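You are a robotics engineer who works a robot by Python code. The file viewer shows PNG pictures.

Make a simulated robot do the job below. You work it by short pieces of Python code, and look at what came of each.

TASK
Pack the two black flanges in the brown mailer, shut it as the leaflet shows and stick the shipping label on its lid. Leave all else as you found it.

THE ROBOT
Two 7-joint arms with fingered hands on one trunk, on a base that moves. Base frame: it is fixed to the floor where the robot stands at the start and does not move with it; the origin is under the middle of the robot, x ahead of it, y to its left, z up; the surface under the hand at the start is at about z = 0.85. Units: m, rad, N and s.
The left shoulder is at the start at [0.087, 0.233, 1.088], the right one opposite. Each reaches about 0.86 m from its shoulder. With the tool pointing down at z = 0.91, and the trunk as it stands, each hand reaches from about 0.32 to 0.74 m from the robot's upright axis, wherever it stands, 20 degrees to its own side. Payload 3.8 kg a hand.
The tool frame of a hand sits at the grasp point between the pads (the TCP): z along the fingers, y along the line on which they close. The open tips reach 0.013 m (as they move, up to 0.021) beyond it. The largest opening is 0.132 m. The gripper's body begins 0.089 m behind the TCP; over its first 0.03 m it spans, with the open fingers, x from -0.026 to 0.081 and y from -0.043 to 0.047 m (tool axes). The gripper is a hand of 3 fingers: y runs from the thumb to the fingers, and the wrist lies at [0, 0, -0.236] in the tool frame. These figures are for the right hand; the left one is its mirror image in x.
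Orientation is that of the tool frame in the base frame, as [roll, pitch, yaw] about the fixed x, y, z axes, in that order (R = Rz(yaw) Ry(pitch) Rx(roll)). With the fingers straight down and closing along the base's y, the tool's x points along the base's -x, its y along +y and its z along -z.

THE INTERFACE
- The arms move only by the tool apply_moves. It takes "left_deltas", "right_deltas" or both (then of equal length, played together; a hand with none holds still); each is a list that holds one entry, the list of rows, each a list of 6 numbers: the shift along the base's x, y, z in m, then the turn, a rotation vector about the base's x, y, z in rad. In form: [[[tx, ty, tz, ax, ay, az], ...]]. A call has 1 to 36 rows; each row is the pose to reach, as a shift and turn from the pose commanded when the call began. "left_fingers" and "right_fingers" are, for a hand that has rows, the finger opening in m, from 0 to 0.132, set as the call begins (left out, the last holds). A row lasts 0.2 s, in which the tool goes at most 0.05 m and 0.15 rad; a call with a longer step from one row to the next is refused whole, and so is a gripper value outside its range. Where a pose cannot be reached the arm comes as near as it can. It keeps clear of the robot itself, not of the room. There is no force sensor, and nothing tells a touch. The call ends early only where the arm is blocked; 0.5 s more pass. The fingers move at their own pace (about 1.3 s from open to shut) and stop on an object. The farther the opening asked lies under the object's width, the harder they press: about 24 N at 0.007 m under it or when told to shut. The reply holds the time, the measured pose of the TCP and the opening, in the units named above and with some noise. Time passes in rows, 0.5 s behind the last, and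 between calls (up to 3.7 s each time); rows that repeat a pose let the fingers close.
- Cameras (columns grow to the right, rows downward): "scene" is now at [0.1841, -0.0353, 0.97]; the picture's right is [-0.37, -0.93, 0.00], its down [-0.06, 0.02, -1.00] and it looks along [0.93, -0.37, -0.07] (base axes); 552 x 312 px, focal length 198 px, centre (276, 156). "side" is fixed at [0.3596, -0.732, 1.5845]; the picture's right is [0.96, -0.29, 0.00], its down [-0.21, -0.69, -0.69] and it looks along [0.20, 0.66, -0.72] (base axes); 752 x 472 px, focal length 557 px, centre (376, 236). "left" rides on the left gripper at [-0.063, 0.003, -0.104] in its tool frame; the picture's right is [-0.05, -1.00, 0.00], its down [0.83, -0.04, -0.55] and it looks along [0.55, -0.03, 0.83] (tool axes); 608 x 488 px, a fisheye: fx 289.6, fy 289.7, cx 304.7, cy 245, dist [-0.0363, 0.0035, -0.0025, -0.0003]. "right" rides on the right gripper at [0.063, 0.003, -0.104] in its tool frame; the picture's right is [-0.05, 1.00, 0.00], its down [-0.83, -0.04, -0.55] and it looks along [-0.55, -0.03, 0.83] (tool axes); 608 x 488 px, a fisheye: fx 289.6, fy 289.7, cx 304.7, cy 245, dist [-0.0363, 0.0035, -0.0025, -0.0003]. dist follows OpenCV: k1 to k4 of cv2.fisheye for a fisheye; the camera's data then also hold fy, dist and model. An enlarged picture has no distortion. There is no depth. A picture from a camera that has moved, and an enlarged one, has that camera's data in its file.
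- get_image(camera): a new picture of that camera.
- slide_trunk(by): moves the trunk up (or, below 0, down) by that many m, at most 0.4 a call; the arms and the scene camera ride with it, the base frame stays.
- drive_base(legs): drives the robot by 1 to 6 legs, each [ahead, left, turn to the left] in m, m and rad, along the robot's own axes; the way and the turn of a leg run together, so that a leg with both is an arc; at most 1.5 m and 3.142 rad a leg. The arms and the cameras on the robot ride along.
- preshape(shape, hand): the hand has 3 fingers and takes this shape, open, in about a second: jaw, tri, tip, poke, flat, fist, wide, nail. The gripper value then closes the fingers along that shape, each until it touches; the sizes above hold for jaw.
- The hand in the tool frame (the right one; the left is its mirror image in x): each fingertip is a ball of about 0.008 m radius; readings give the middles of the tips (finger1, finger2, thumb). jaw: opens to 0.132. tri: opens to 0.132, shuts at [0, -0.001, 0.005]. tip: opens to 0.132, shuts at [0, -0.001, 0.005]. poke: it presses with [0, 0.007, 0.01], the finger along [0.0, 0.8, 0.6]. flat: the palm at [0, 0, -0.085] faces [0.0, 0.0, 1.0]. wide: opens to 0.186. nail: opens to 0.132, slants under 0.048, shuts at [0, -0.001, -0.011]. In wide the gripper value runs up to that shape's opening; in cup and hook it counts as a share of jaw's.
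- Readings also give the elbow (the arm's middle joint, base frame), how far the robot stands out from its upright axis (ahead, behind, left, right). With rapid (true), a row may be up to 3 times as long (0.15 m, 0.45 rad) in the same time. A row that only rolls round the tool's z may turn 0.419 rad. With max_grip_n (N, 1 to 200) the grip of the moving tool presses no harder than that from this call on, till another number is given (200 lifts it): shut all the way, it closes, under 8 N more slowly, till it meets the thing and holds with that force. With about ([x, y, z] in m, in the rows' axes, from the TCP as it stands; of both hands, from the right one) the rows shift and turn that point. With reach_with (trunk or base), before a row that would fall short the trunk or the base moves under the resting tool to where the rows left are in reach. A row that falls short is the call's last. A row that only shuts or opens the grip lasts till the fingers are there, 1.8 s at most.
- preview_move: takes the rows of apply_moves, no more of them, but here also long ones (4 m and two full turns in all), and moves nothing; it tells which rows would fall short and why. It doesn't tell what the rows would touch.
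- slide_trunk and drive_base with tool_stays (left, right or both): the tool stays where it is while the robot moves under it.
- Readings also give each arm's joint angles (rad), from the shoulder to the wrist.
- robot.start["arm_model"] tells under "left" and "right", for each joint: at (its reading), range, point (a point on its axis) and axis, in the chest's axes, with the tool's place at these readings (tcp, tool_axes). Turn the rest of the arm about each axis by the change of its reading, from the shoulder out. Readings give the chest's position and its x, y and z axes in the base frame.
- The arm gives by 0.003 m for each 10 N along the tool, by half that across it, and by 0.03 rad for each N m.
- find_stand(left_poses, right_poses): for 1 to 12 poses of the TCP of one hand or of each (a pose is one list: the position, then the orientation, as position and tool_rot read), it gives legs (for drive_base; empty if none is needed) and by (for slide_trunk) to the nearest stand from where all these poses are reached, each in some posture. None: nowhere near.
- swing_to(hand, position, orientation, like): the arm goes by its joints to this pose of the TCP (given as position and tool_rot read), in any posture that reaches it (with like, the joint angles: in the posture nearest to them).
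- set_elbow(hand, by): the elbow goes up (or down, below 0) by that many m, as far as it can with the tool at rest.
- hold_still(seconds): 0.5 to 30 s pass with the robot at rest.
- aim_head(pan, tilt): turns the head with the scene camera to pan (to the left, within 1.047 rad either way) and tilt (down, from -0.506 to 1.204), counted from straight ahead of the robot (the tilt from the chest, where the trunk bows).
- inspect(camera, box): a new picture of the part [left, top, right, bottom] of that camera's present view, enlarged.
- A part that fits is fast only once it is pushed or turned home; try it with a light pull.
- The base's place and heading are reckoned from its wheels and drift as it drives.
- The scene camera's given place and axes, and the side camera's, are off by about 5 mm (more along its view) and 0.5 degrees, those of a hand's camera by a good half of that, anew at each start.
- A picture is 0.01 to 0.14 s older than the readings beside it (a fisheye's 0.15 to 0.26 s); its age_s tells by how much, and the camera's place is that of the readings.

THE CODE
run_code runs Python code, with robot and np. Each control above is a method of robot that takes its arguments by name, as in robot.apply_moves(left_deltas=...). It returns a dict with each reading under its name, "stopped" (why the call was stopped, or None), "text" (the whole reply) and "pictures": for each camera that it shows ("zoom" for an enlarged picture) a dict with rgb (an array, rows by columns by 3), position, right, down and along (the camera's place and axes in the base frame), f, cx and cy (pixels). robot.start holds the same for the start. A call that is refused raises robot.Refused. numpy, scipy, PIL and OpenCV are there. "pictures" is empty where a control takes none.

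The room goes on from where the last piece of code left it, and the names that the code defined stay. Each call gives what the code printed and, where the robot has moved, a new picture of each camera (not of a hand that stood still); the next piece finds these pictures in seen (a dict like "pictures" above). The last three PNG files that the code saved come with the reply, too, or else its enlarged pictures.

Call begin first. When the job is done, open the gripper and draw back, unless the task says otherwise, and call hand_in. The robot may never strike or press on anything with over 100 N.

Request:
begin()

```text
The code runs in /workdir/runs/start0.
clock: 0.0
left_position: [0.4751, 0.0423, 1.0453]
left_tool_rot: [3.141, 0.0, 3.141]
left_opening: 0.132
left_shape: jaw
left_fingertips: [[-0.0122, 0.074, 0.0054], [0.012, 0.0744, 0.0052], [0.0001, -0.0751, 0.0044]]
left_joint angles: [2.327, 0.864, -1.244, 1.606, -1.189, 1.777, -0.253]
left_elbow: [0.3764, 0.3142, 1.21]
right_position: [0.3589, -0.3092, 1.0247]
right_tool_rot: [3.141, 0.001, 3.139]
right_opening: 0.1322
right_shape: jaw
right_fingertips: [[0.0123, 0.0735, 0.0052], [-0.012, 0.0739, 0.0052], [-0.0004, -0.0745, 0.0039]]
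right_joint angles: [0.408, 2.124, 0.48, 2.112, -0.932, 1.599, 2.389]
right_elbow: [0.1393, -0.5068, 1.2321]
trunk travel left (down, up): [-0.375, 0.107]
robot x, y, heading: [-0.0037, -0.0004, -0.0]
stands out: [0.562, 0.28, 0.378, 0.587]
chest position: [0.0402, -0.0001, 1.0749]
chest axes: [[0.8929, 0.0, -0.4503], [0.0, 1.0, 0.0], [0.4503, 0.0, 0.8929]]
head pan, tilt: [-0.375, 0.066]
at 0 s; pictures: scene, right, left, side
```

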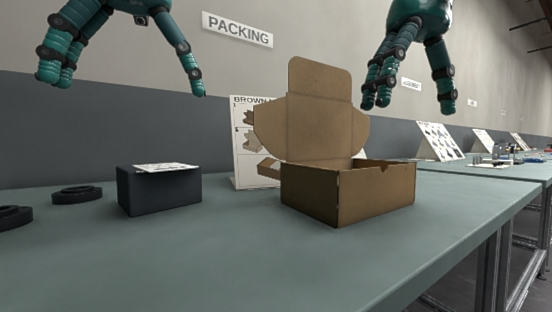

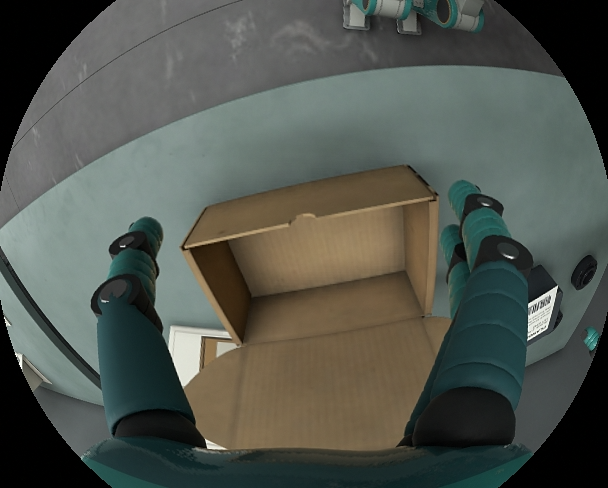

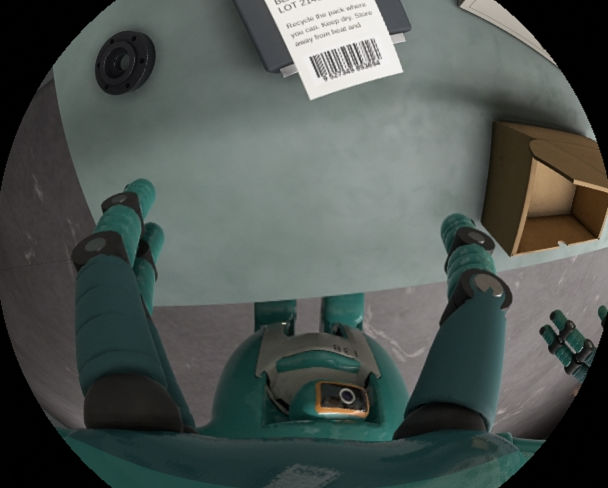

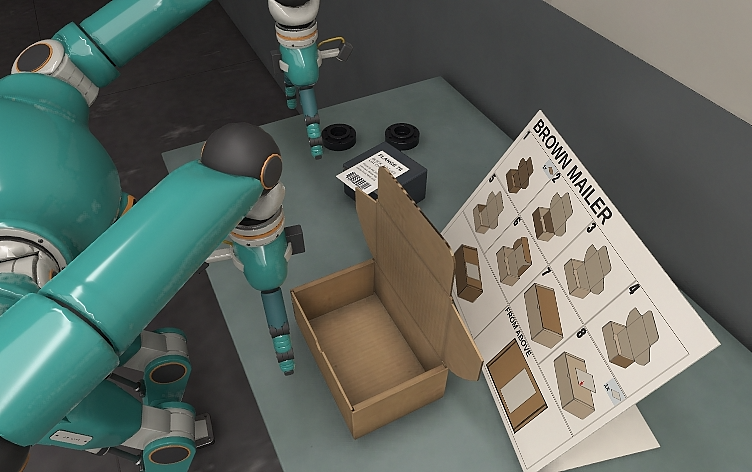

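```python
from PIL import Image
print(robot.start.keys())
print(robot.start["arm_model"])
r=robot.inspect(camera="side", box=[430,100,730,472])
z=r["pictures"]["zoom"]; print(z["rgb"].shape, {k:v for k,v in z.items() if k!='rgb'})
Image.fromarray(z["rgb"]).save("a.png")
r=robot.inspect(camera="side", box=[270,110,510,450])
Image.fromarray(r["pictures"]["zoom"]["rgb"]).save("b.png")
```

```text
dict_keys(['stopped', 'text', 'clock', 'left_position', 'left_tool_rot', 'left_opening', 'left_shape', 'left_fingertips', 'left_joint angles', 'left_elbow', 'right_position', 'right_tool_rot', 'right_opening', 'right_shape', 'right_fingertips', 'right_joint angles', 'right_elbow', 'trunk travel left (down, up)', 'robot x, y, heading', 'stands out', 'chest position', 'chest axes', 'head pan, tilt', 'pictures', 'arm_model'])
{'left': {'at': [2.32617, 0.86429, -1.24494, 1.60588, -1.18857, 1.77605, -0.25377], 'range': [[-1.15192, 2.96706], [-0.40143, 2.56563], [-2.56563, 2.56563], [0.03491, 2.51327], [-2.86234, 2.86234], [-2.00713, 2.00713], [-3.00197, 3.00197]], 'point': [[0.02, 0.1739, 0.0], [0.0349, 0.2327, 0.0328], [0.0943, 0.2656, 0.1017], [0.2376, 0.3146, 0.2716], [0.2681, 0.2334, 0.3209], [0.2939, 0.0416, 0.3801], [0.3187, 0.0416, 0.331]], 'axis': [[0.0, -0.9553, -0.2955], [-0.6856, -0.2151, 0.6954], [-0.6151, -0.3397, -0.7115], [0.7742, -0.0893, -0.6267], [-0.1276, 0.9476, -0.2928], [0.864, 0.2512, 0.4364], [-0.4509, -0.0001, 0.8926]], 'slides': [False, False, False, False, False, False, False], 'tcp': [0.4005, 0.0416, 0.1692], 'tool_axes': [[-0.8926, -0.0002, -0.4509], [-0.0002, 1.0, 0.0], [0.4509, 0.0001, -0.8926]]}, 'right': {'at': [0.40788, 2.12424, 0.47962, 2.1115, -0.93166, 1.59942, 2.38883], 'range': [[-1.15192, 2.96706], [-0.40143, 2.56563], [-2.56563, 2.56563], [0.03491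, 2.51327], [-2.86234, 2.86234], [-2.00713, 2.00713], [-3.00197, 3.00197]], 'point': [[0.02, -0.1739, 0.0], [0.0281, -0.2424, 0.0016], [0.0185, -0.3253, 0.0505], [0.0149, -0.5087, 0.1852], [0.079, -0.4559, 0.2405], [0.1999, -0.3085, 0.3081], [0.2247, -0.3085, 0.259]], 'axis': [[0.0, -0.9553, 0.2955], [-0.918, -0.1172, -0.3789], [-0.0994, -0.8568, 0.5059], [-0.7642, 0.3914, 0.5126], [0.5975, 0.7288, 0.3343], [-0.6507, 0.6844, -0.3289], [0.4513, 0.0001, -0.8924]], 'slides': [False, False, False, False, False, False, False], 'tcp': [0.3065, -0.3084, 0.0972], 'tool_axes': [[-0.8924, 0.001, -0.4513], [0.0009, 1.0, 0.0006], [0.4513, 0.0001, -0.8924]]}}
(472, 752, 3) {'position': array([ 0.3596, -0.732 ,  1.5845]), 'right': array([ 0.9574, -0.2889,  0.    ]), 'down': array([-0.2083, -0.6902, -0.693 ]), 'along': array([ 0.2002,  0.6635, -0.7209]), 'f': 706.4, 'cx': 274.9, 'cy': 172.6, 'age_s': 0.031}
at 0 s; pictures: a.png, b.png
```

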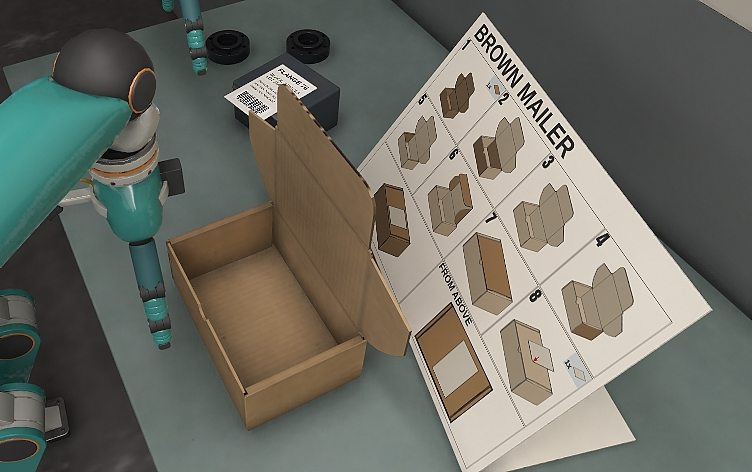

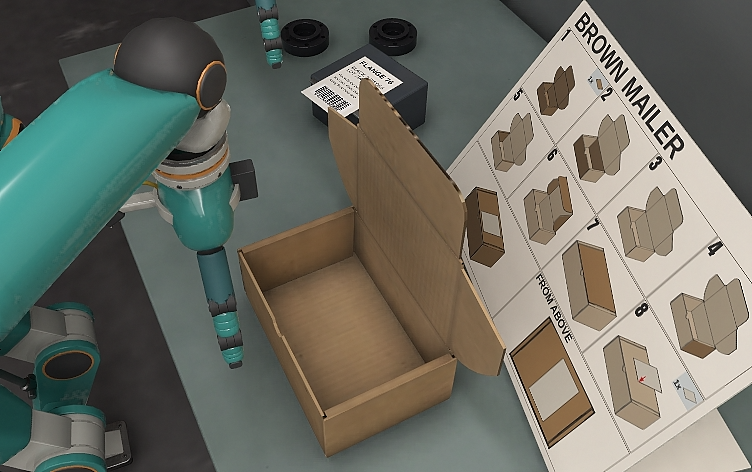

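```python
import cv2
def zoom(cam, box, name=None):
    r=robot.inspect(camera=cam, box=[int(b) for b in box]); z=r["pictures"]["zoom"]
    if name: Image.fromarray(z["rgb"]).save(name)
    return z
def ray(p,u,v):
    if p.get('dist') is not None and 'dist' in p:
        K=np.array([[p['f'],0,p['cx']],[0,p.get('fy',p['f']),p['cy']],[0,0,1.]])
        q=cv2.fisheye.undistortPoints(np.array([[[u,v]]],float),K,np.array(p['dist'],float))[0,0]
        x,y=q
    else:
        x,y=(u-p['cx'])/p['f'],(v-p['cy'])/p['f']
    d=x*np.array(p['right'])+y*np.array(p['down'])+np.array(p['along'])
    return d/np.linalg.norm(d)
def proj(p,P):
    P=np.atleast_2d(np.array(P,float))-np.array(p['position'])
    c=np.stack([P@np.array(p['right']),P@np.array(p['down']),P@np.array(p['along'])],-1)
    if 'dist' in p and p['dist'] is not None:
        rr=np.hypot(c[:,0],c[:,1]); th=np.arctan2(rr,c[:,2]); k=p['dist']
        td=th*(1+k[0]*th**2+k[1]*th**4+k[2]*th**6+k[3]*th**8)
        s=td/np.maximum(rr,1e-9)
        return np.stack([p['f']*c[:,0]*s+p['cx'],p.get('fy',p['f'])*c[:,1]*s+p['cy']],-1)
    return np.stack([p['f']*c[:,0]/c[:,2]+p['cx'],p['f']*c[:,1]/c[:,2]+p['cy']],-1)
def onz(p,u,v,z):
    d=ray(p,u,v); o=np.array(p['position']); return o+d*(z-o[2])/d[2]
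def tri(obs):
    A=np.zeros((3,3));b=np.zeros(3)
    for p,u,v in obs:
        d=ray(p,u,v);M=np.eye(3)-np.outer(d,d);A+=M;b+=M@np.array(p['position'])
    P=np.linalg.solve(A,b)
    return P,[np.round(proj(p,P)[0]-[u,v],1) for p,u,v in obs]
S0=robot.start['pictures']
print({k:v for k,v in S0['left'].items() if k!='rgb'})
# mosaic of the leaflet
zs=[]
for bx in [[470,110,620,204],[450,170,600,264],[540,170,690,264],[440,240,590,334],[540,240,690,334],[600,290,750,384],[470,310,620,404],[470,378,620,472],[550,340,700,434],[400,190,550,284]]:
    zs.append(zoom('side',bx))
# homography
src=np.float32([[540,110],[720,345],[522,474],[430,245]])
W,H=1500,1200
dst=np.float32([[0,0],[W,0],[W,H],[0,H]])
Hm=cv2.getPerspectiveTransform(dst,src)
gx,gy=np.meshgrid(np.arange(W),np.arange(H))
q=cv2.perspectiveTransform(np.stack([gx,gy],-1).astype(np.float32),Hm)
ps=S0['side']
x=(q[...,0]-ps['cx'])/ps['f'];y=(q[...,1]-ps['cy'])/ps['f']
D=x[...,None]*ps['right']+y[...,None]*ps['down']+ps['along']
out=cv2.remap(ps['rgb'],q[...,0],q[...,1],cv2.INTER_CUBIC)
for z in zs:
    uv=proj(z,D.reshape(-1,3)+z['position']).reshape(H,W,2).astype(np.float32)
    m=(uv[...,0]>2)&(uv[...,0]<749)&(uv[...,1]>2)&(uv[...,1]<469)
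    im=cv2.remap(z['rgb'],uv[...,0],uv[...,1],cv2.INTER_CUBIC)
    out[m]=im[m]
Image.fromarray(out).save('leaf.png')
```

```text
{'position': array([0.5373, 0.0458, 1.1508]), 'right': array([ 5.270e-02, -9.986e-01,  6.000e-04]), 'down': array([-0.8304, -0.0435,  0.5555]), 'along': array([-0.5548, -0.0298, -0.8315]), 'f': 289.6, 'cx': 304.7, 'cy': 245.0, 'fy': 289.7, 'dist': array([-0.0363,  0.0035, -0.0025, -0.0003]), 'model': 'fisheye', 'age_s': 0.181}
at 0 s; pictures: leaf.png
```

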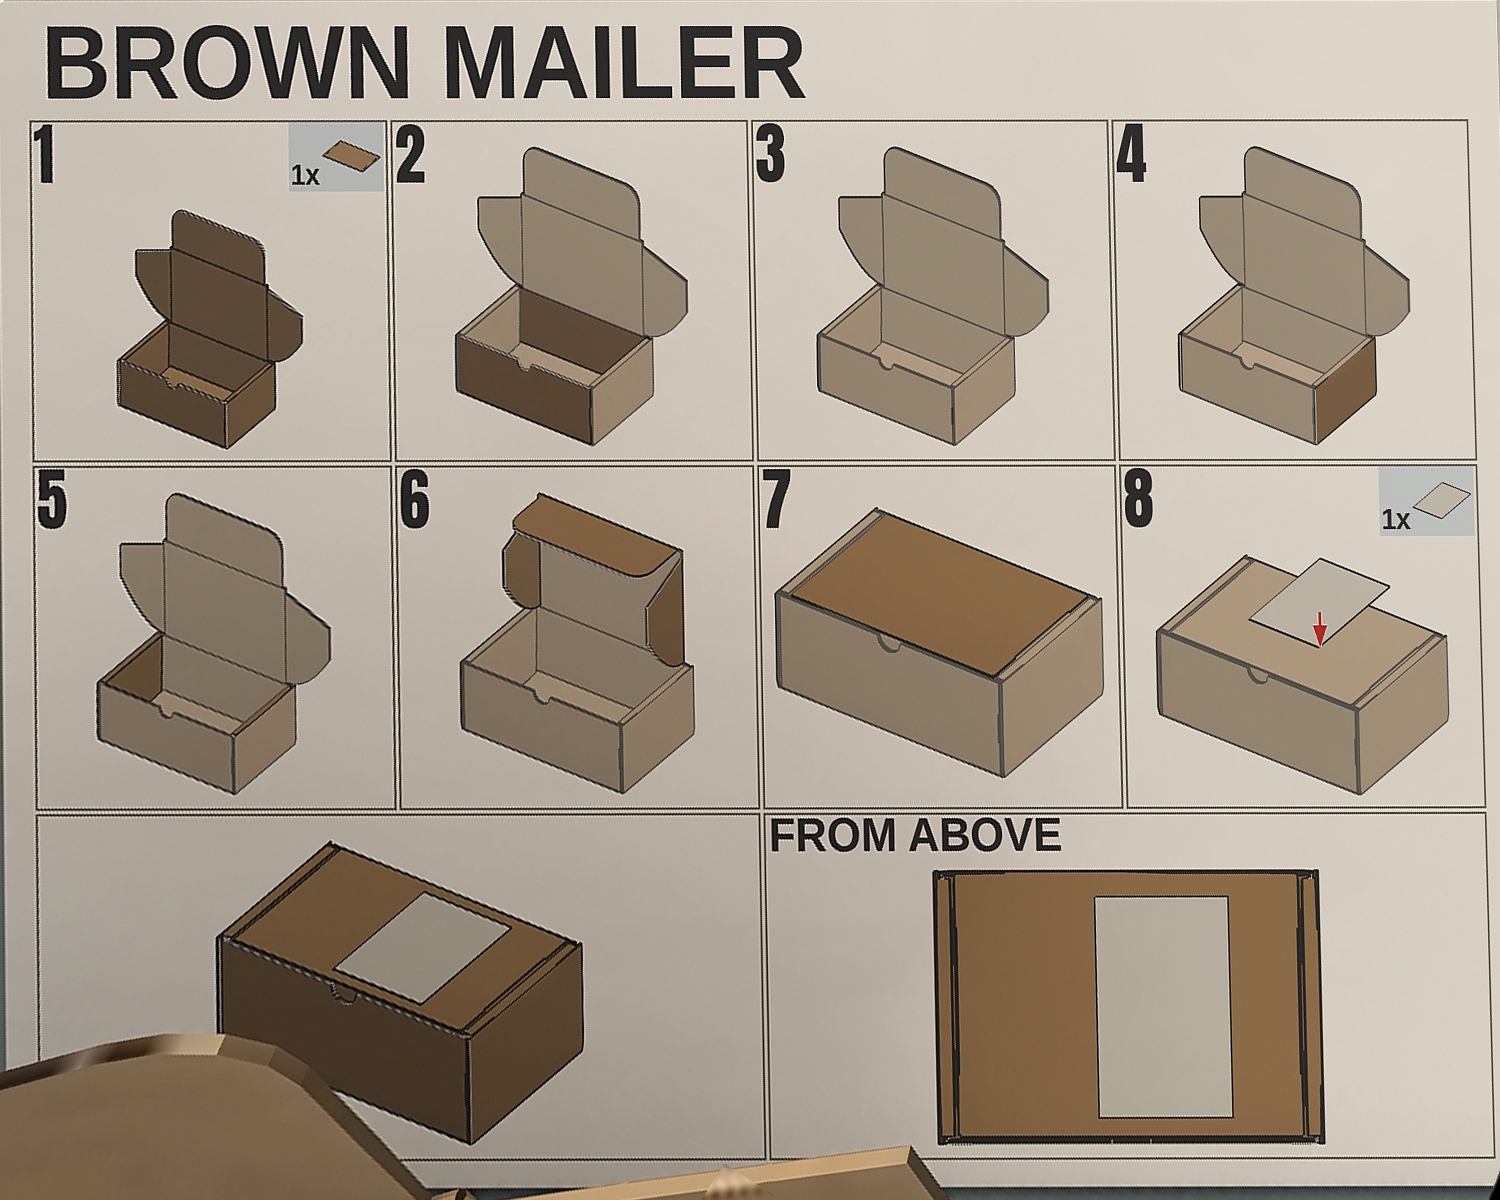

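```python
zA=zoom('side',[260,260,500,450],'a.png')
zB=zoom('side',[300,105,450,215],'b.png')
zC=zoom('scene',[220,45,440,240],'c.png')
```

```text
at 0 s; pictures: a.png, b.png, c.png
```

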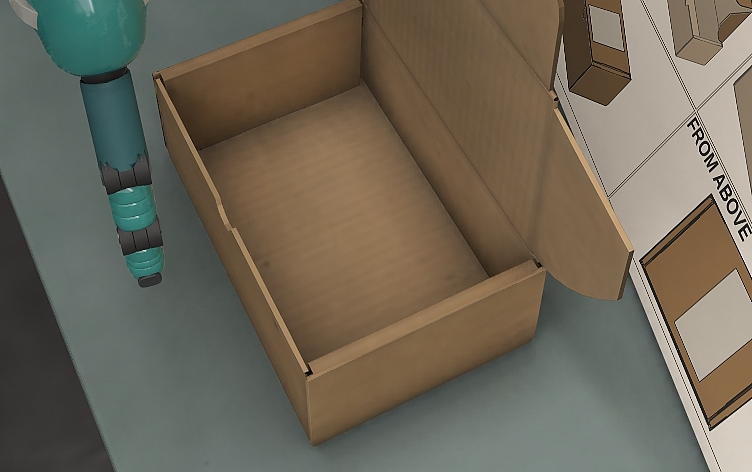

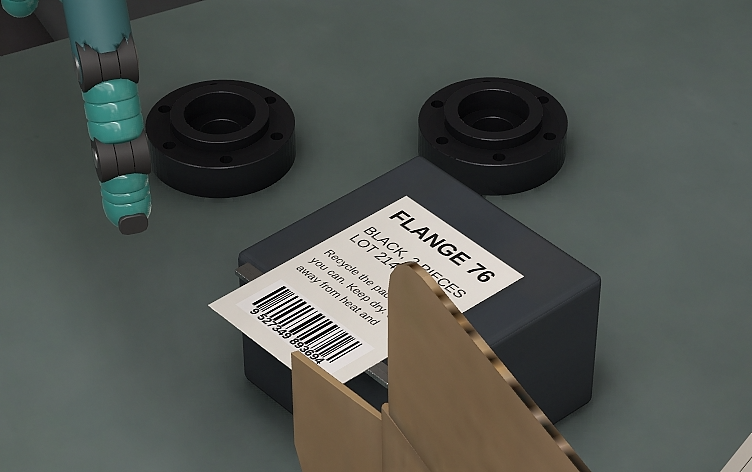

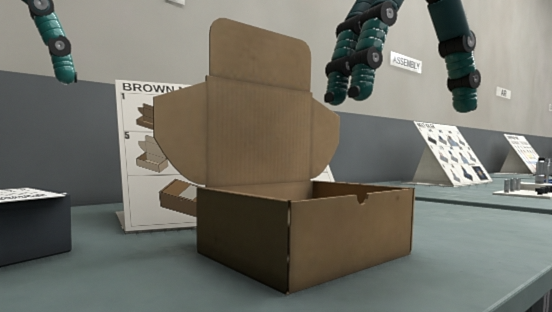

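```python
np.set_printoptions(precision=4,suppress=True)
R0=S0['right'];L0=S0['left'];SD=S0['side']
pts={
'FLt':[(zA,153,75),(zC,289,201),(R0,438,195)],
'FRt':[(zA,306,377),(zC,414,188),(R0,182,247)],
'FRb':[(zA,312,445),(zC,411,253),(R0,208,206)],
'FLb':[(zC,288,292),(R0,407,165),(L0,482,223)],
'BRt':[(zA,544,269),(R0,240,345)],
'BLt':[(zC,197,189),(R0,428,316),(SD,374,258)],
'lidR':[(zA,553,95),(zC,311,92)],
'lidL':[(zB,384,405),(zC,208,76)],
'wingRtop':[(zA,632,251),(zC,340,114)],
'wingRlow':[(zA,620,299),(zC,339,143)],
'wingLtop':[(zB,294,352),(zC,153,95)],
'labFL':[(zB,208,304),(L0,310,99)],
'fl1':[(zB,219,107),(L0,118,59)],
}
G={}
for k,o in pts.items():
    P,e=tri(o);G[k]=P;print(k,P,e)
print(onz(zA,533,339,.85),onz(zA,312,445,.85))
print(onz(zB,219,107,.88),onz(zB,493,107,.88))
for uv in [(208,304),(406,196),(524,276),(343,384)]: print(onz(zB,*uv,G['labFL'][2]))
```

```text
FLt [ 0.3866 -0.2024  0.9333] [array([ 0.3, -0.5]), array([2.8, 2. ]), array([1.9, 2.2])]
FRt [ 0.4254 -0.4146  0.9335] [array([ 2.8, -0.8]), array([5.1, 0.4]), array([3.4, 2.4])]
FRb [ 0.4256 -0.4145  0.8557] [array([ 1.3, -2.2]), array([4.6, 1.7]), array([1.6, 2.6])]
FLb [ 0.3884 -0.2037  0.857 ] [array([1.7, 3.5]), array([1.5, 2.4]), array([0.8, 0.8])]
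BRt [ 0.5608 -0.3921  0.9327] [array([-0.3,  0.7]), array([0.3, 0.3])]
BLt [ 0.5249 -0.1801  0.9331] [array([ 0.8, -0.8]), array([ 2.6, -0.8]), array([1.3, 1.1])]
lidR [ 0.5592 -0.3754  1.0647] [array([ 0.1, -0.5]), array([0.1, 0.1])]
lidL [ 0.5244 -0.1907  1.065 ] [array([0.7, 7.8]), array([-1.4, -1.7])]
wingRtop [ 0.5715 -0.4478  1.0371] [array([ 1.1, -3.3]), array([0.9, 0.5])]
wingRlow [ 0.5722 -0.4473  0.9915] [array([ 0.6, -1.5]), array([0.4, 0.2])]
wingLtop [ 0.5123 -0.1227  1.0354] [array([0.6, 3.5]), array([-0.8, -1. ])]
labFL [0.5178 0.0411 0.9259] [array([ 3.9, -0. ]), array([-0.7,  2. ])]
fl1 [0.5723 0.2395 0.8814] [array([ 7.1, -0.3]), array([-0.6,  3.2])]
[ 0.5636 -0.3891  0.85  ] [ 0.425  -0.4129  0.85  ]
[0.5692 0.2424 0.88  ] [0.7006 0.2028 0.88  ]
[0.5162 0.0417 0.9259]
[0.6193 0.0889 0.9259]
[0.6515 0.0205 0.9259]
[ 0.5572 -0.0239  0.9259]
at 0 s; pictures: none, as the robot has not moved
```

```python
from scipy.spatial.transform import Rotation as Rot, Slerp
def RM(rpy): return Rot.from_euler('xyz',rpy).as_matrix()
def RPY(R): return Rot.from_matrix(R).as_euler('xyz')
def Rz(d): return Rot.from_euler('z',d,degrees=True).as_matrix()
def Rax(a,d): a=np.array(a,float); return Rot.from_rotvec(a/np.linalg.norm(a)*np.radians(d)).as_matrix()
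def frame(z,y):
    z=np.array(z,float);z/=np.linalg.norm(z);y=np.array(y,float);y=y-z*(y@z);y/=np.linalg.norm(y)
    return np.stack([np.cross(y,z),y,z],1)
DOWN=frame([0,0,-1],[0,1,0])
last=robot.start
cmd={}
def sync(r=None,hands=('left','right')):
    global last
    if r is not None: last=r
    for h in hands: cmd[h]=(np.array(last[h+'_position'],float),RM(last[h+'_tool_rot']))
sync()
def show(r=None):
    r=r or last
    for h in ('left','right'):
        p=np.array(r[h+'_position']);R=RM(r[h+'_tool_rot'])
        print(h,p,'err mm',np.round((p-cmd[h][0])*1000,1),'ang',round(np.degrees(Rot.from_matrix(R@cmd[h][1].T).magnitude()),1),'open',r[h+'_opening'],'q',np.round(r[h+'_joint angles'],2),'elb',np.round(r[h+'_elbow'],2))
    print('t',r['clock'],'stopped',r['stopped'],'base',r['robot x, y, heading'],'chest',r['chest position'])
def plan(W,step,astep,hold=0):
    hs=[h for h in W if W[h] is not None]; n=len(W[hs[0]])
    cur={h:cmd[h] for h in hs}; rows={h:[] for h in hs}
    for i in range(n):
        tg={}
        for h in hs:
            p,R=W[h][i]
            tg[h]=(cur[h][0] if p is None else np.array(p,float),cur[h][1] if R is None else R)
        k=1
        for h in hs:
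            k=max(k,int(np.ceil(np.linalg.norm(tg[h][0]-cur[h][0])/step-1e-6)),int(np.ceil(Rot.from_matrix(tg[h][1]@cur[h][1].T).magnitude()/astep-1e-6)))
        for h in hs:
            rv=Rot.from_matrix(tg[h][1]@cur[h][1].T).as_rotvec()
            for j in range(1,k+1):
                rows[h].append((cur[h][0]+(tg[h][0]-cur[h][0])*j/k,Rot.from_rotvec(rv*j/k).as_matrix()@cur[h][1]))
            cur[h]=tg[h]
    for h in hs: rows[h]+= [rows[h][-1]]*hold
    return rows
def dl(h,rows): return [[ [float(x) for x in list(p-cmd[h][0])+list(Rot.from_matrix(R@cmd[h][1].T).as_rotvec())] for p,R in rows]]
def go(L=None,R=None,lf=None,rf=None,step=0.035,astep=0.13,hold=0,quiet=False,**kw):
    global last
    rows=plan({'left':L,'right':R},step,astep,hold); hs=list(rows); n=len(rows[hs[0]])
    for s in range(0,n,36):
        a=dict(kw)
        for h in hs: a[h+'_deltas']=dl(h,rows[h][s:s+36])
        if lf is not None and s==0: a['left_fingers']=lf
        if rf is not None and s==0: a['right_fingers']=rf
        last=robot.apply_moves(**a)
        for h in hs: cmd[h]=rows[h][s:s+36][-1]
        if last['stopped']:
            print('STOPPED',last['stopped']); show(); sync(hands=hs); return False
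    if not quiet: show()
    return True
def pv(L=None,R=None,step=0.15,astep=0.4):
    rows=plan({'left':L,'right':R},step,astep)
    r=robot.preview_move(**{h+'_deltas':dl(h,rows[h]) for h in rows}); print(r['text']); return r
def pic(cam,name=None):
    p=robot.get_image(camera=cam)['pictures'][cam]
    if name: Image.fromarray(p['rgb']).save(name)
    return p
for uv in [(162,153),(285,471),(441,77),(700,385)]: print('table',onz(SD,*uv,.853))
print('leaflet feet',onz(SD,660,446,.853),onz(SD,522,474,.853),onz(SD,430,245,.853))
print(tri([(SD,540,110),(zC,116,79)]))
print(np.linalg.norm(onz(zB,147,120,.872)-onz(zB,296,120,.872)))
print(robot.find_stand(left_poses=[[0.57,0.24,0.865,3.1416,0,3.1416],[0.70,0.2,0.865,3.1416,0,3.1416]])['text'])
print(robot.find_stand(right_poses=[[0.57,0.24,0.865,3.1416,0,3.1416],[0.70,0.2,0.865,3.1416,0,3.1416]])['text'])
```

```text
table [0.1976 0.3073 0.853 ]
table [ 0.3277 -0.4293  0.853 ]
table [0.8792 0.4246 0.853 ]
table [ 0.9259 -0.4813  0.853 ]
leaflet feet [ 0.8139 -0.5415  0.853 ] [ 0.6201 -0.5215  0.853 ] [ 0.6491 -0.1082  0.853 ]
(array([ 0.7967, -0.1274,  1.117 ]), [array([0.4, 1.7]), array([-0.9, -1.2])])
0.07498794688938606
legs: [[0.075, 0.0, 0.0], [0.0, 0.0, -0.262]]
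by: 0.0
legs: [[0.075, 0.0, 0.0], [0.0, 0.0, 1.047]]
by: 0.0
at 0 s; pictures: scene, side
```

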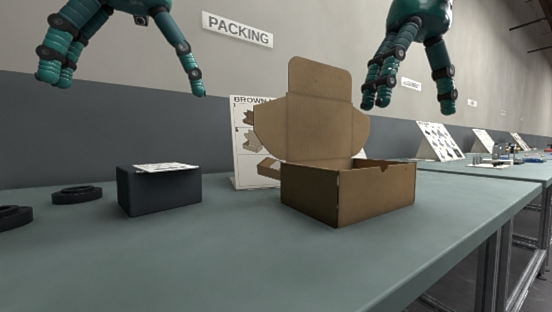

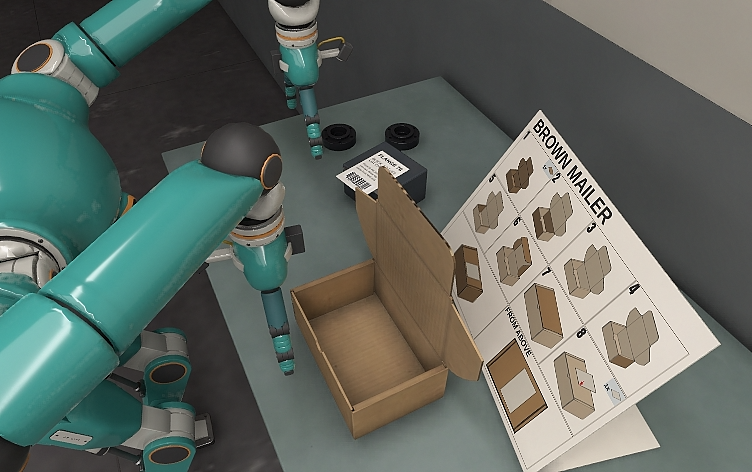

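```python
pv(L=[([0.60,0.23,1.02],DOWN),([0.60,0.23,0.97],DOWN)])
go(L=[([0.60,0.23,1.02],DOWN),([0.60,0.23,0.97],DOWN)],lf=0.095)
print(last['left_fingertips'])
pL1=pic('left')
z1=zoom('left',[180,0,430,200],'a.png')
z2=zoom('side',[300,40,450,170],'b.png')
```

```text
every row is in reach
left fingertips at the last pose, as now bent (base frame): [[0.612, 0.303, 0.965], [0.588, 0.303, 0.965], [0.6, 0.154, 0.966]]
left [0.6012 0.2308 0.9702] err mm [1.2 0.8 0.2] ang 0.1 open 0.0919 q [ 2.1   1.1  -1.31  1.32 -1.38  1.72 -0.87] elb [0.36 0.4  1.16]
right [ 0.3588 -0.3091  1.025 ] err mm [-0.1  0.1  0.3] ang 0.1 open 0.1322 q [ 0.41  2.12  0.48  2.11 -0.93  1.6   2.39] elb [ 0.14 -0.51  1.23]
t 2.3 stopped None base [-0.0037, -0.0004, -0.0] chest [0.0401, -0.0001, 1.0745]
[[-0.0118, 0.0551, 0.0053], [0.0121, 0.0549, 0.005], [0.0005, -0.0551, 0.0042]]
at 2 s; pictures: scene, left, side, a.png, b.png
```

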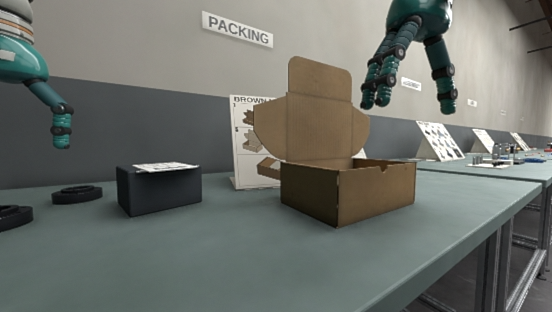

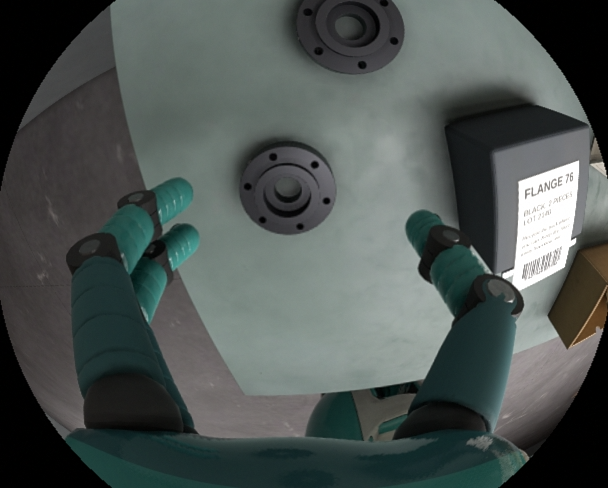

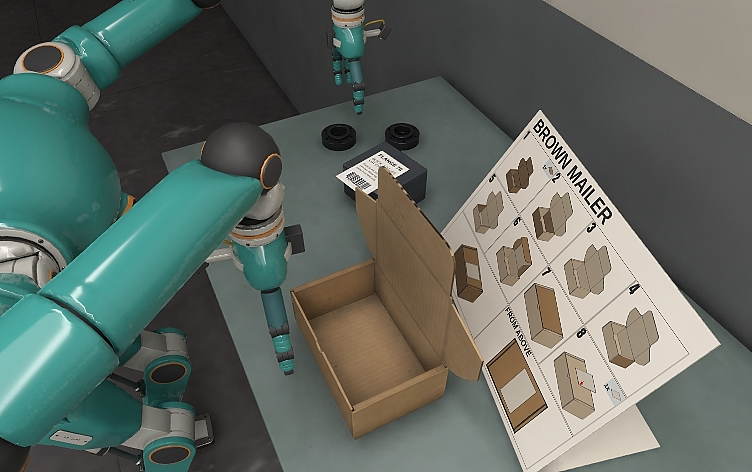

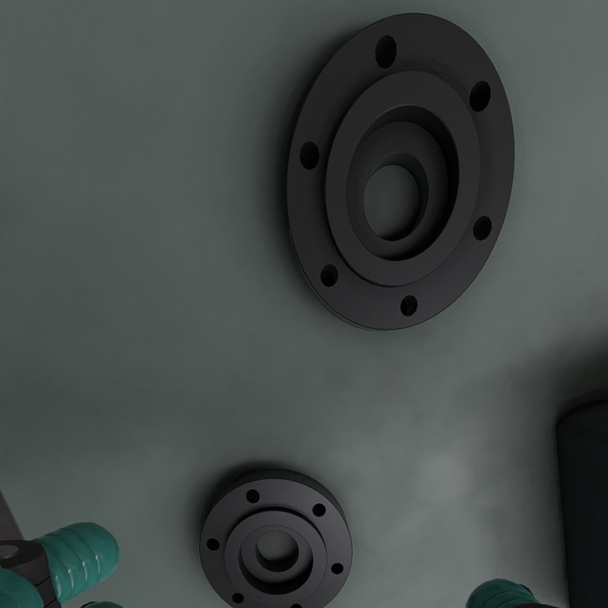

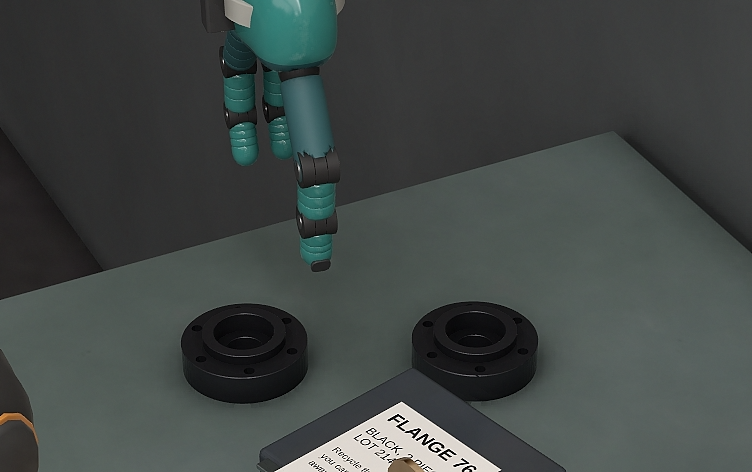

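```python
print('fl1 hub',tri([(z2,244,328),(z1,275,552)]))
print('fl2 hub',tri([(z2,475,326),(z1,403,178)]))
print('fl1 hole',tri([(z2,228,372),(z1,319,510)]),tri([(z2,228,372),(z1,337,568)]))
print('fl2 hole',tri([(z2,480,369),(z1,482,228)]),tri([(z2,480,369),(z1,480,96)]))
print('lab',tri([(zB,208,304),(L0,310,99),(pL1,514,291)]),tri([(zB,406,196),(pL1,519,180)]),tri([(zB,524,276),(pL1,578,161)]),tri([(L0,402,72),(pL1,567,270)]))
ims=[]
for o in (0.09,0.035):
    go(R=[([0.3589,-0.3092,1.0247],Rz(50)@DOWN)],rf=o,hold=5,quiet=True)
    print(last['right_fingertips'])
    c=proj(pic('scene'),cmd['right'][0]+[0,0,0.06])[0]
    z=zoom('scene',[c[0]-90,0,c[0]+90,130],'h%d.png'%(o*1000)); ims.append(z)
```

```text
fl1 hub (array([0.5732, 0.2458, 0.8743]), [array([4.6, 2. ]), array([-2.9,  5.6])])
fl2 hub (array([0.7039, 0.2065, 0.8778]), [array([ 3.1, -1. ]), array([-2.3,  8.6])])
fl1 hole (array([0.5726, 0.2298, 0.8492]), [array([28.2,  8. ]), array([-14.2,  30.9])]) (array([0.5588, 0.2154, 0.8654]), [array([10.3,  4. ]), array([-6. , 11.1])])
fl2 hole (array([0.696 , 0.1758, 0.8696]), [array([ 1.6, -0.5]), array([-1.5,  3.8])]) (array([0.713 , 0.1859, 0.8651]), [array([23. , -9.3]), array([-20. ,  68.3])])
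lab (array([0.5193, 0.0397, 0.9264]), [array([8.1, 0.4]), array([1.4, 0.3]), array([-2.7,  2.9])]) (array([0.6211, 0.0885, 0.9258]), [array([ 4. , -0.3]), array([-1.2,  2.2])]) (array([0.6521, 0.0208, 0.9256]), [array([ 0.9, -0.4]), array([-0.2,  0.4])]) (array([ 0.5505, -0.0266,  0.9319]), [array([ 0.2, -0.3]), array([-0.2,  0.2])])
[[0.0122, 0.053, 0.0044], [-0.0116, 0.0528, 0.005], [0.0005, -0.0538, 0.0042]]
[[0.0113, 0.025, 0.0055], [-0.0121, 0.0258, 0.0053], [-0.0005, -0.0273, 0.0043]]
at 7 s; pictures: scene, right, side, h90.png, h35.png
```

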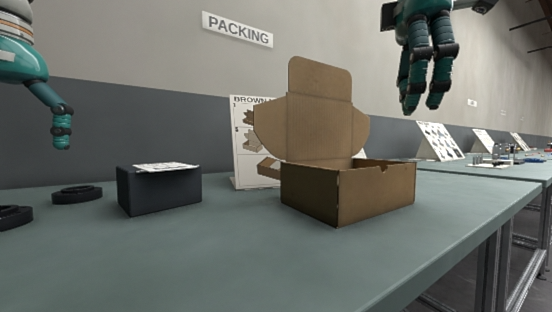

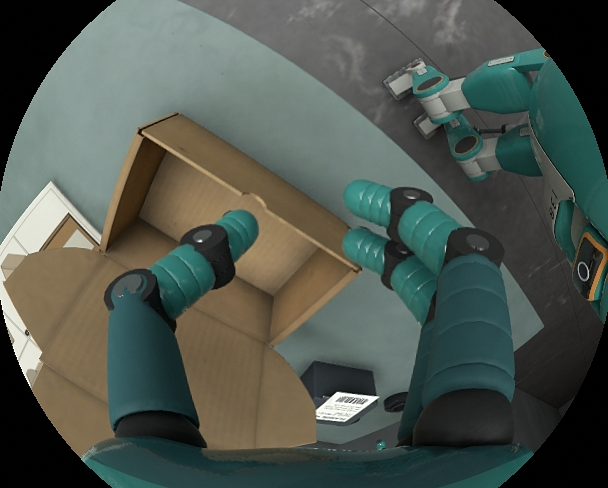

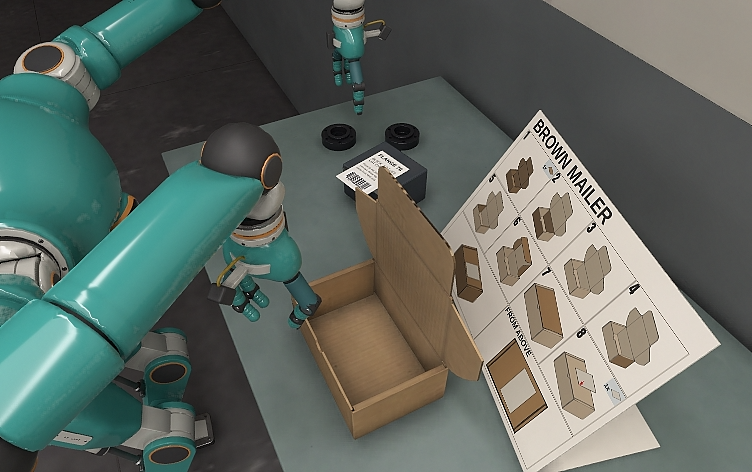

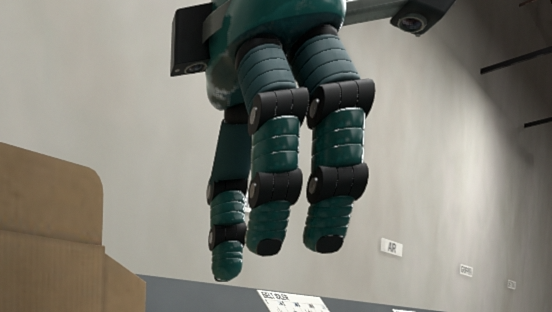

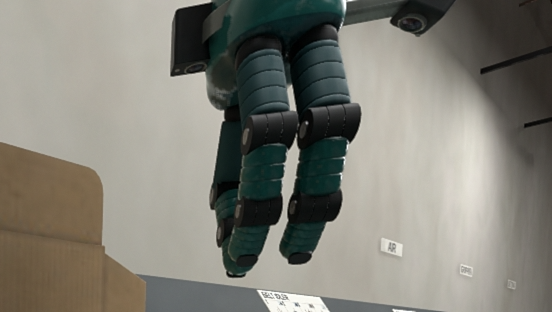

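```python
def profile(z,h,name):
    p=np.array(last[h+'_position']);R=RM(last[h+'_tool_rot'])
    s=3000;ys=np.arange(-.1,.1,1/s);zs_=np.arange(-.12,.03,1/s)
    Y,Z=np.meshgrid(ys,zs_)
    P=p+Y[...,None]*R[:,1]+Z[...,None]*R[:,2]
    uv=proj(z,P.reshape(-1,3)).reshape(*Y.shape,2).astype(np.float32)
    im=cv2.remap(z['rgb'],uv[...,0],uv[...,1],cv2.INTER_CUBIC).copy()
    for y in np.arange(-.1,.101,.02):
        x=int((y+.1)*s);cv2.line(im,(x,0),(x,999),(255,255,0),1);cv2.putText(im,'%d'%round(y*1000),(x+2,440),0,.4,(255,0,0),1)
    for zz in np.arange(-.12,.03,.02):
        y=int((zz+.12)*s);cv2.line(im,(0,y),(999,y),(255,255,0),1);cv2.putText(im,'%d'%round(zz*1000),(2,y-2),0,.4,(255,0,0),1)
    return im
ims=[]
for o in (0.09,0.035,0.0):
    go(R=[([0.3589,-0.3092,1.0],Rz(-57)@DOWN)],rf=o,hold=5,quiet=True)
    print(last['right_fingertips'])
    c=proj(pic('scene'),cmd['right'][0]+[0,0,0.05])[0]
    z=zoom('scene',[c[0]-90,0,c[0]+90,150]); ims.append(profile(z,'right',''))
Image.fromarray(np.hstack(ims)).save('a.png')
```

```text
[[0.0119, 0.0531, 0.0047], [-0.0122, 0.0518, 0.0046], [-0.0002, -0.0543, 0.0032]]
[[0.0125, 0.025, 0.0046], [-0.0116, 0.0248, 0.0068], [0.0, -0.0257, 0.0037]]
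[[0.0117, 0.0026, 0.003], [-0.0118, 0.0007, 0.0037], [-0.0002, -0.0009, 0.0021]]
at 16 s; pictures: scene, right, side, a.png
```

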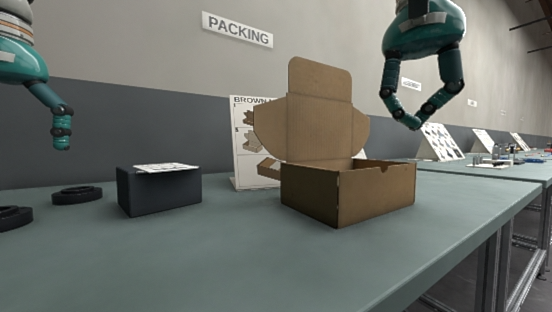

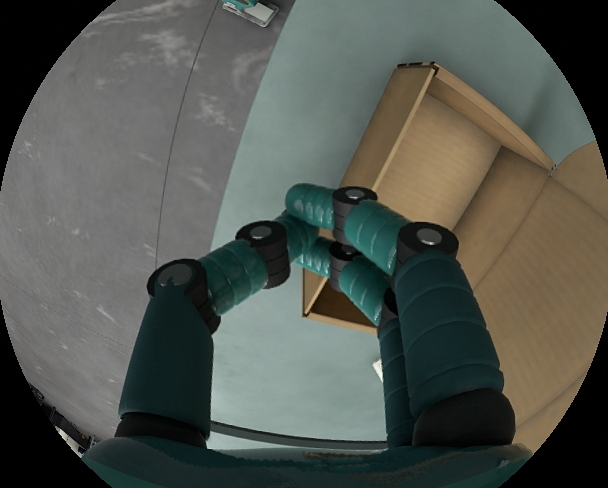

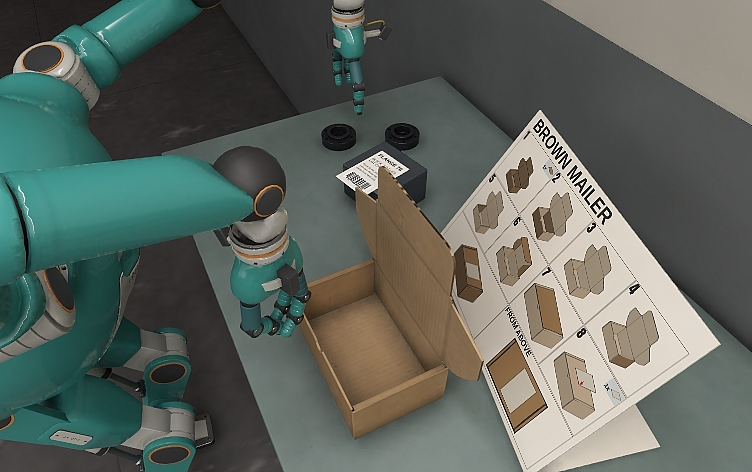

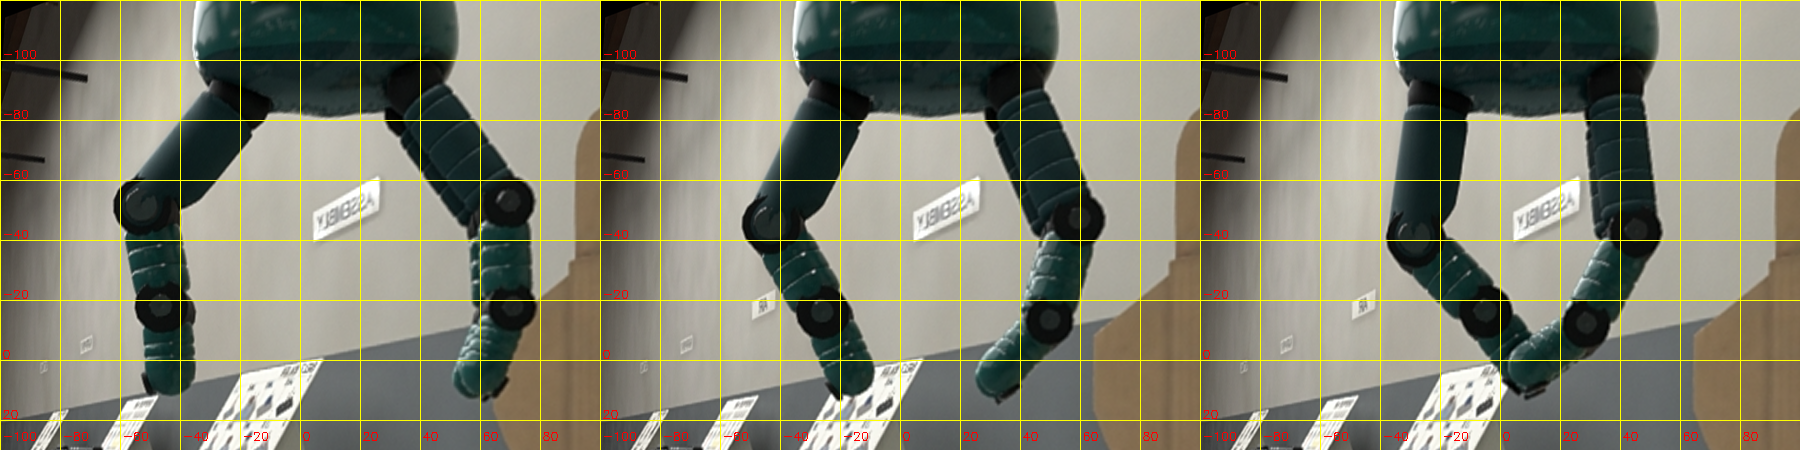

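```python
U=np.array([np.cos(np.radians(10)),np.sin(np.radians(10)),0]);V=np.array([-U[1],U[0],0]);Zv=np.array([0,0,1.])
def T(u,v,z): return u*U+v*V+z*Zv
def toT(p): return np.array([p@U,p@V,p[2]])
go(R=[([0.33,-0.33,1.05],DOWN)],rf=0.09,quiet=True)
p0=cmd['left'][0]
for sg in (1,-1):
    Rg=Rax([0,1,0],-10)@Rz(180)@DOWN
    pv(L=[(p0,Rz(sg*90)@DOWN),(p0,Rz(sg*179)@DOWN),([0.704,0.207,0.93],Rg),([0.704,0.207,0.862],Rg)])
print(Rg)
```

```text
every row is in reach
left fingertips at the last pose, as now bent (base frame): [[0.693, 0.151, 0.855], [0.716, 0.151, 0.859], [0.704, 0.262, 0.858]]
left hand would fall short: row 6, 7, 8, 9 (row 6: joint 7 at its end (1 is at the shoulder); short by 0.0 m and 0.175 rad; another posture of the arm reaches the last pose; with reach_with the robot looks for a place from which the rows are in reach)
left fingertips at the last pose, as now bent (base frame): [[0.693, 0.151, 0.855], [0.716, 0.151, 0.859], [0.704, 0.262, 0.858]]
[[ 0.9848 -0.      0.1736]
 [-0.     -1.      0.    ]
 [ 0.1736 -0.     -0.9848]]
at 18 s; pictures: scene, right, side
```

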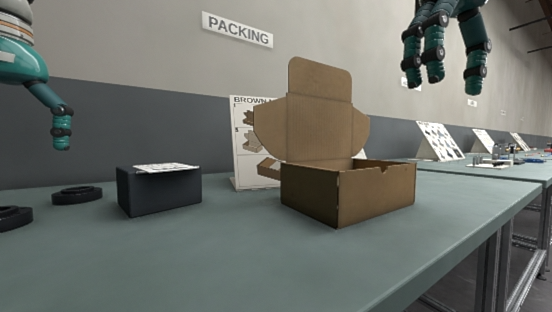

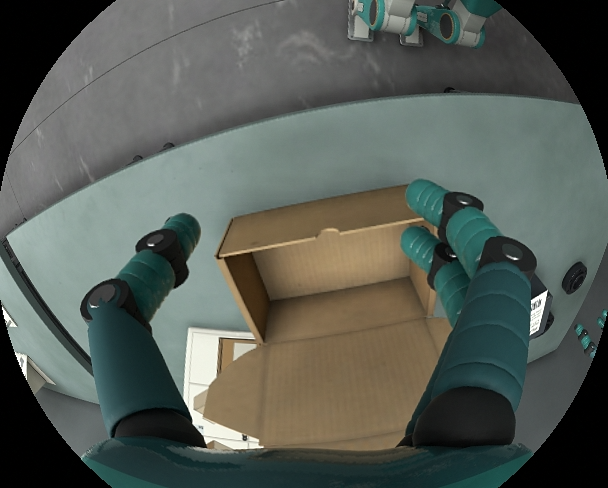

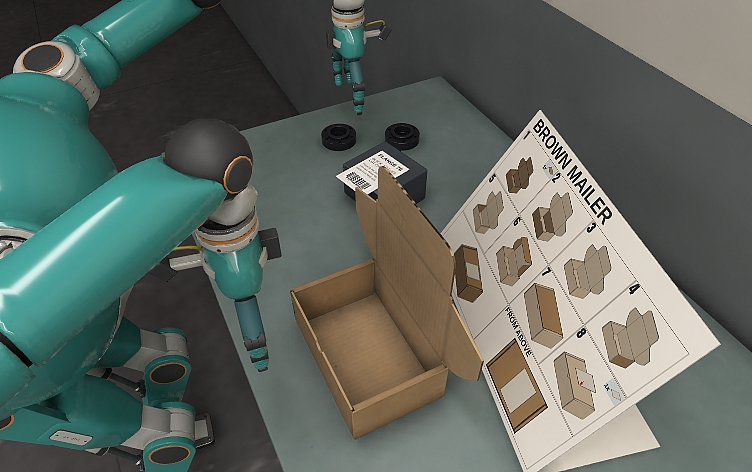

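```python
for uv in [(421,157),(602,278),(238,260)]: print('disp',onz(zB,*uv,.924))
Rg=Rz(15)@Rax([0,1,0],-8)@DOWN
F2=np.array([0.7035,0.2065,0])
pv(L=[(F2+[0,0,0.93],Rg),(F2+[0,0,0.86],Rg)])
go(L=[(F2+[0,0,0.97],Rg),(F2+[0,0,0.915],Rg)],lf=0.105,hold=1)
pL2=pic('left')
z1=zoom('left',[180,100,430,350],'a.png')
print(proj(z1,[F2+[0,0,0.877]]))
z2=zoom('side',[340,70,460,170],'b.png')
```

```text
disp [0.6353 0.117  0.924 ]
disp [0.6842 0.0116 0.924 ]
disp [0.5364 0.069  0.924 ]
every row is in reach
left fingertips at the last pose, as now bent (base frame): [[0.701, 0.262, 0.856], [0.678, 0.256, 0.853], [0.718, 0.152, 0.856]]
left [0.7025 0.2049 0.9156] err mm [-1.  -1.6  0.6] ang 0.3 open 0.1044 q [ 2.06  0.81 -1.36  0.87 -1.55  1.53 -0.79] elb [0.4  0.32 1.12]
right [ 0.3298 -0.3316  1.0482] err mm [-0.2 -1.6 -1.8] ang 1.4 open 0.0873 q [ 0.97  2.21 -0.06  2.15 -0.83  1.62  2.24] elb [ 0.09 -0.51  1.25]
t 19.9 stopped None base [-0.0037, -0.0004, -0.0] chest [0.0417, 0.0002, 1.0746]
[[296.0222 264.1808]]
at 20 s; pictures: scene, left, side, a.png, b.png
```

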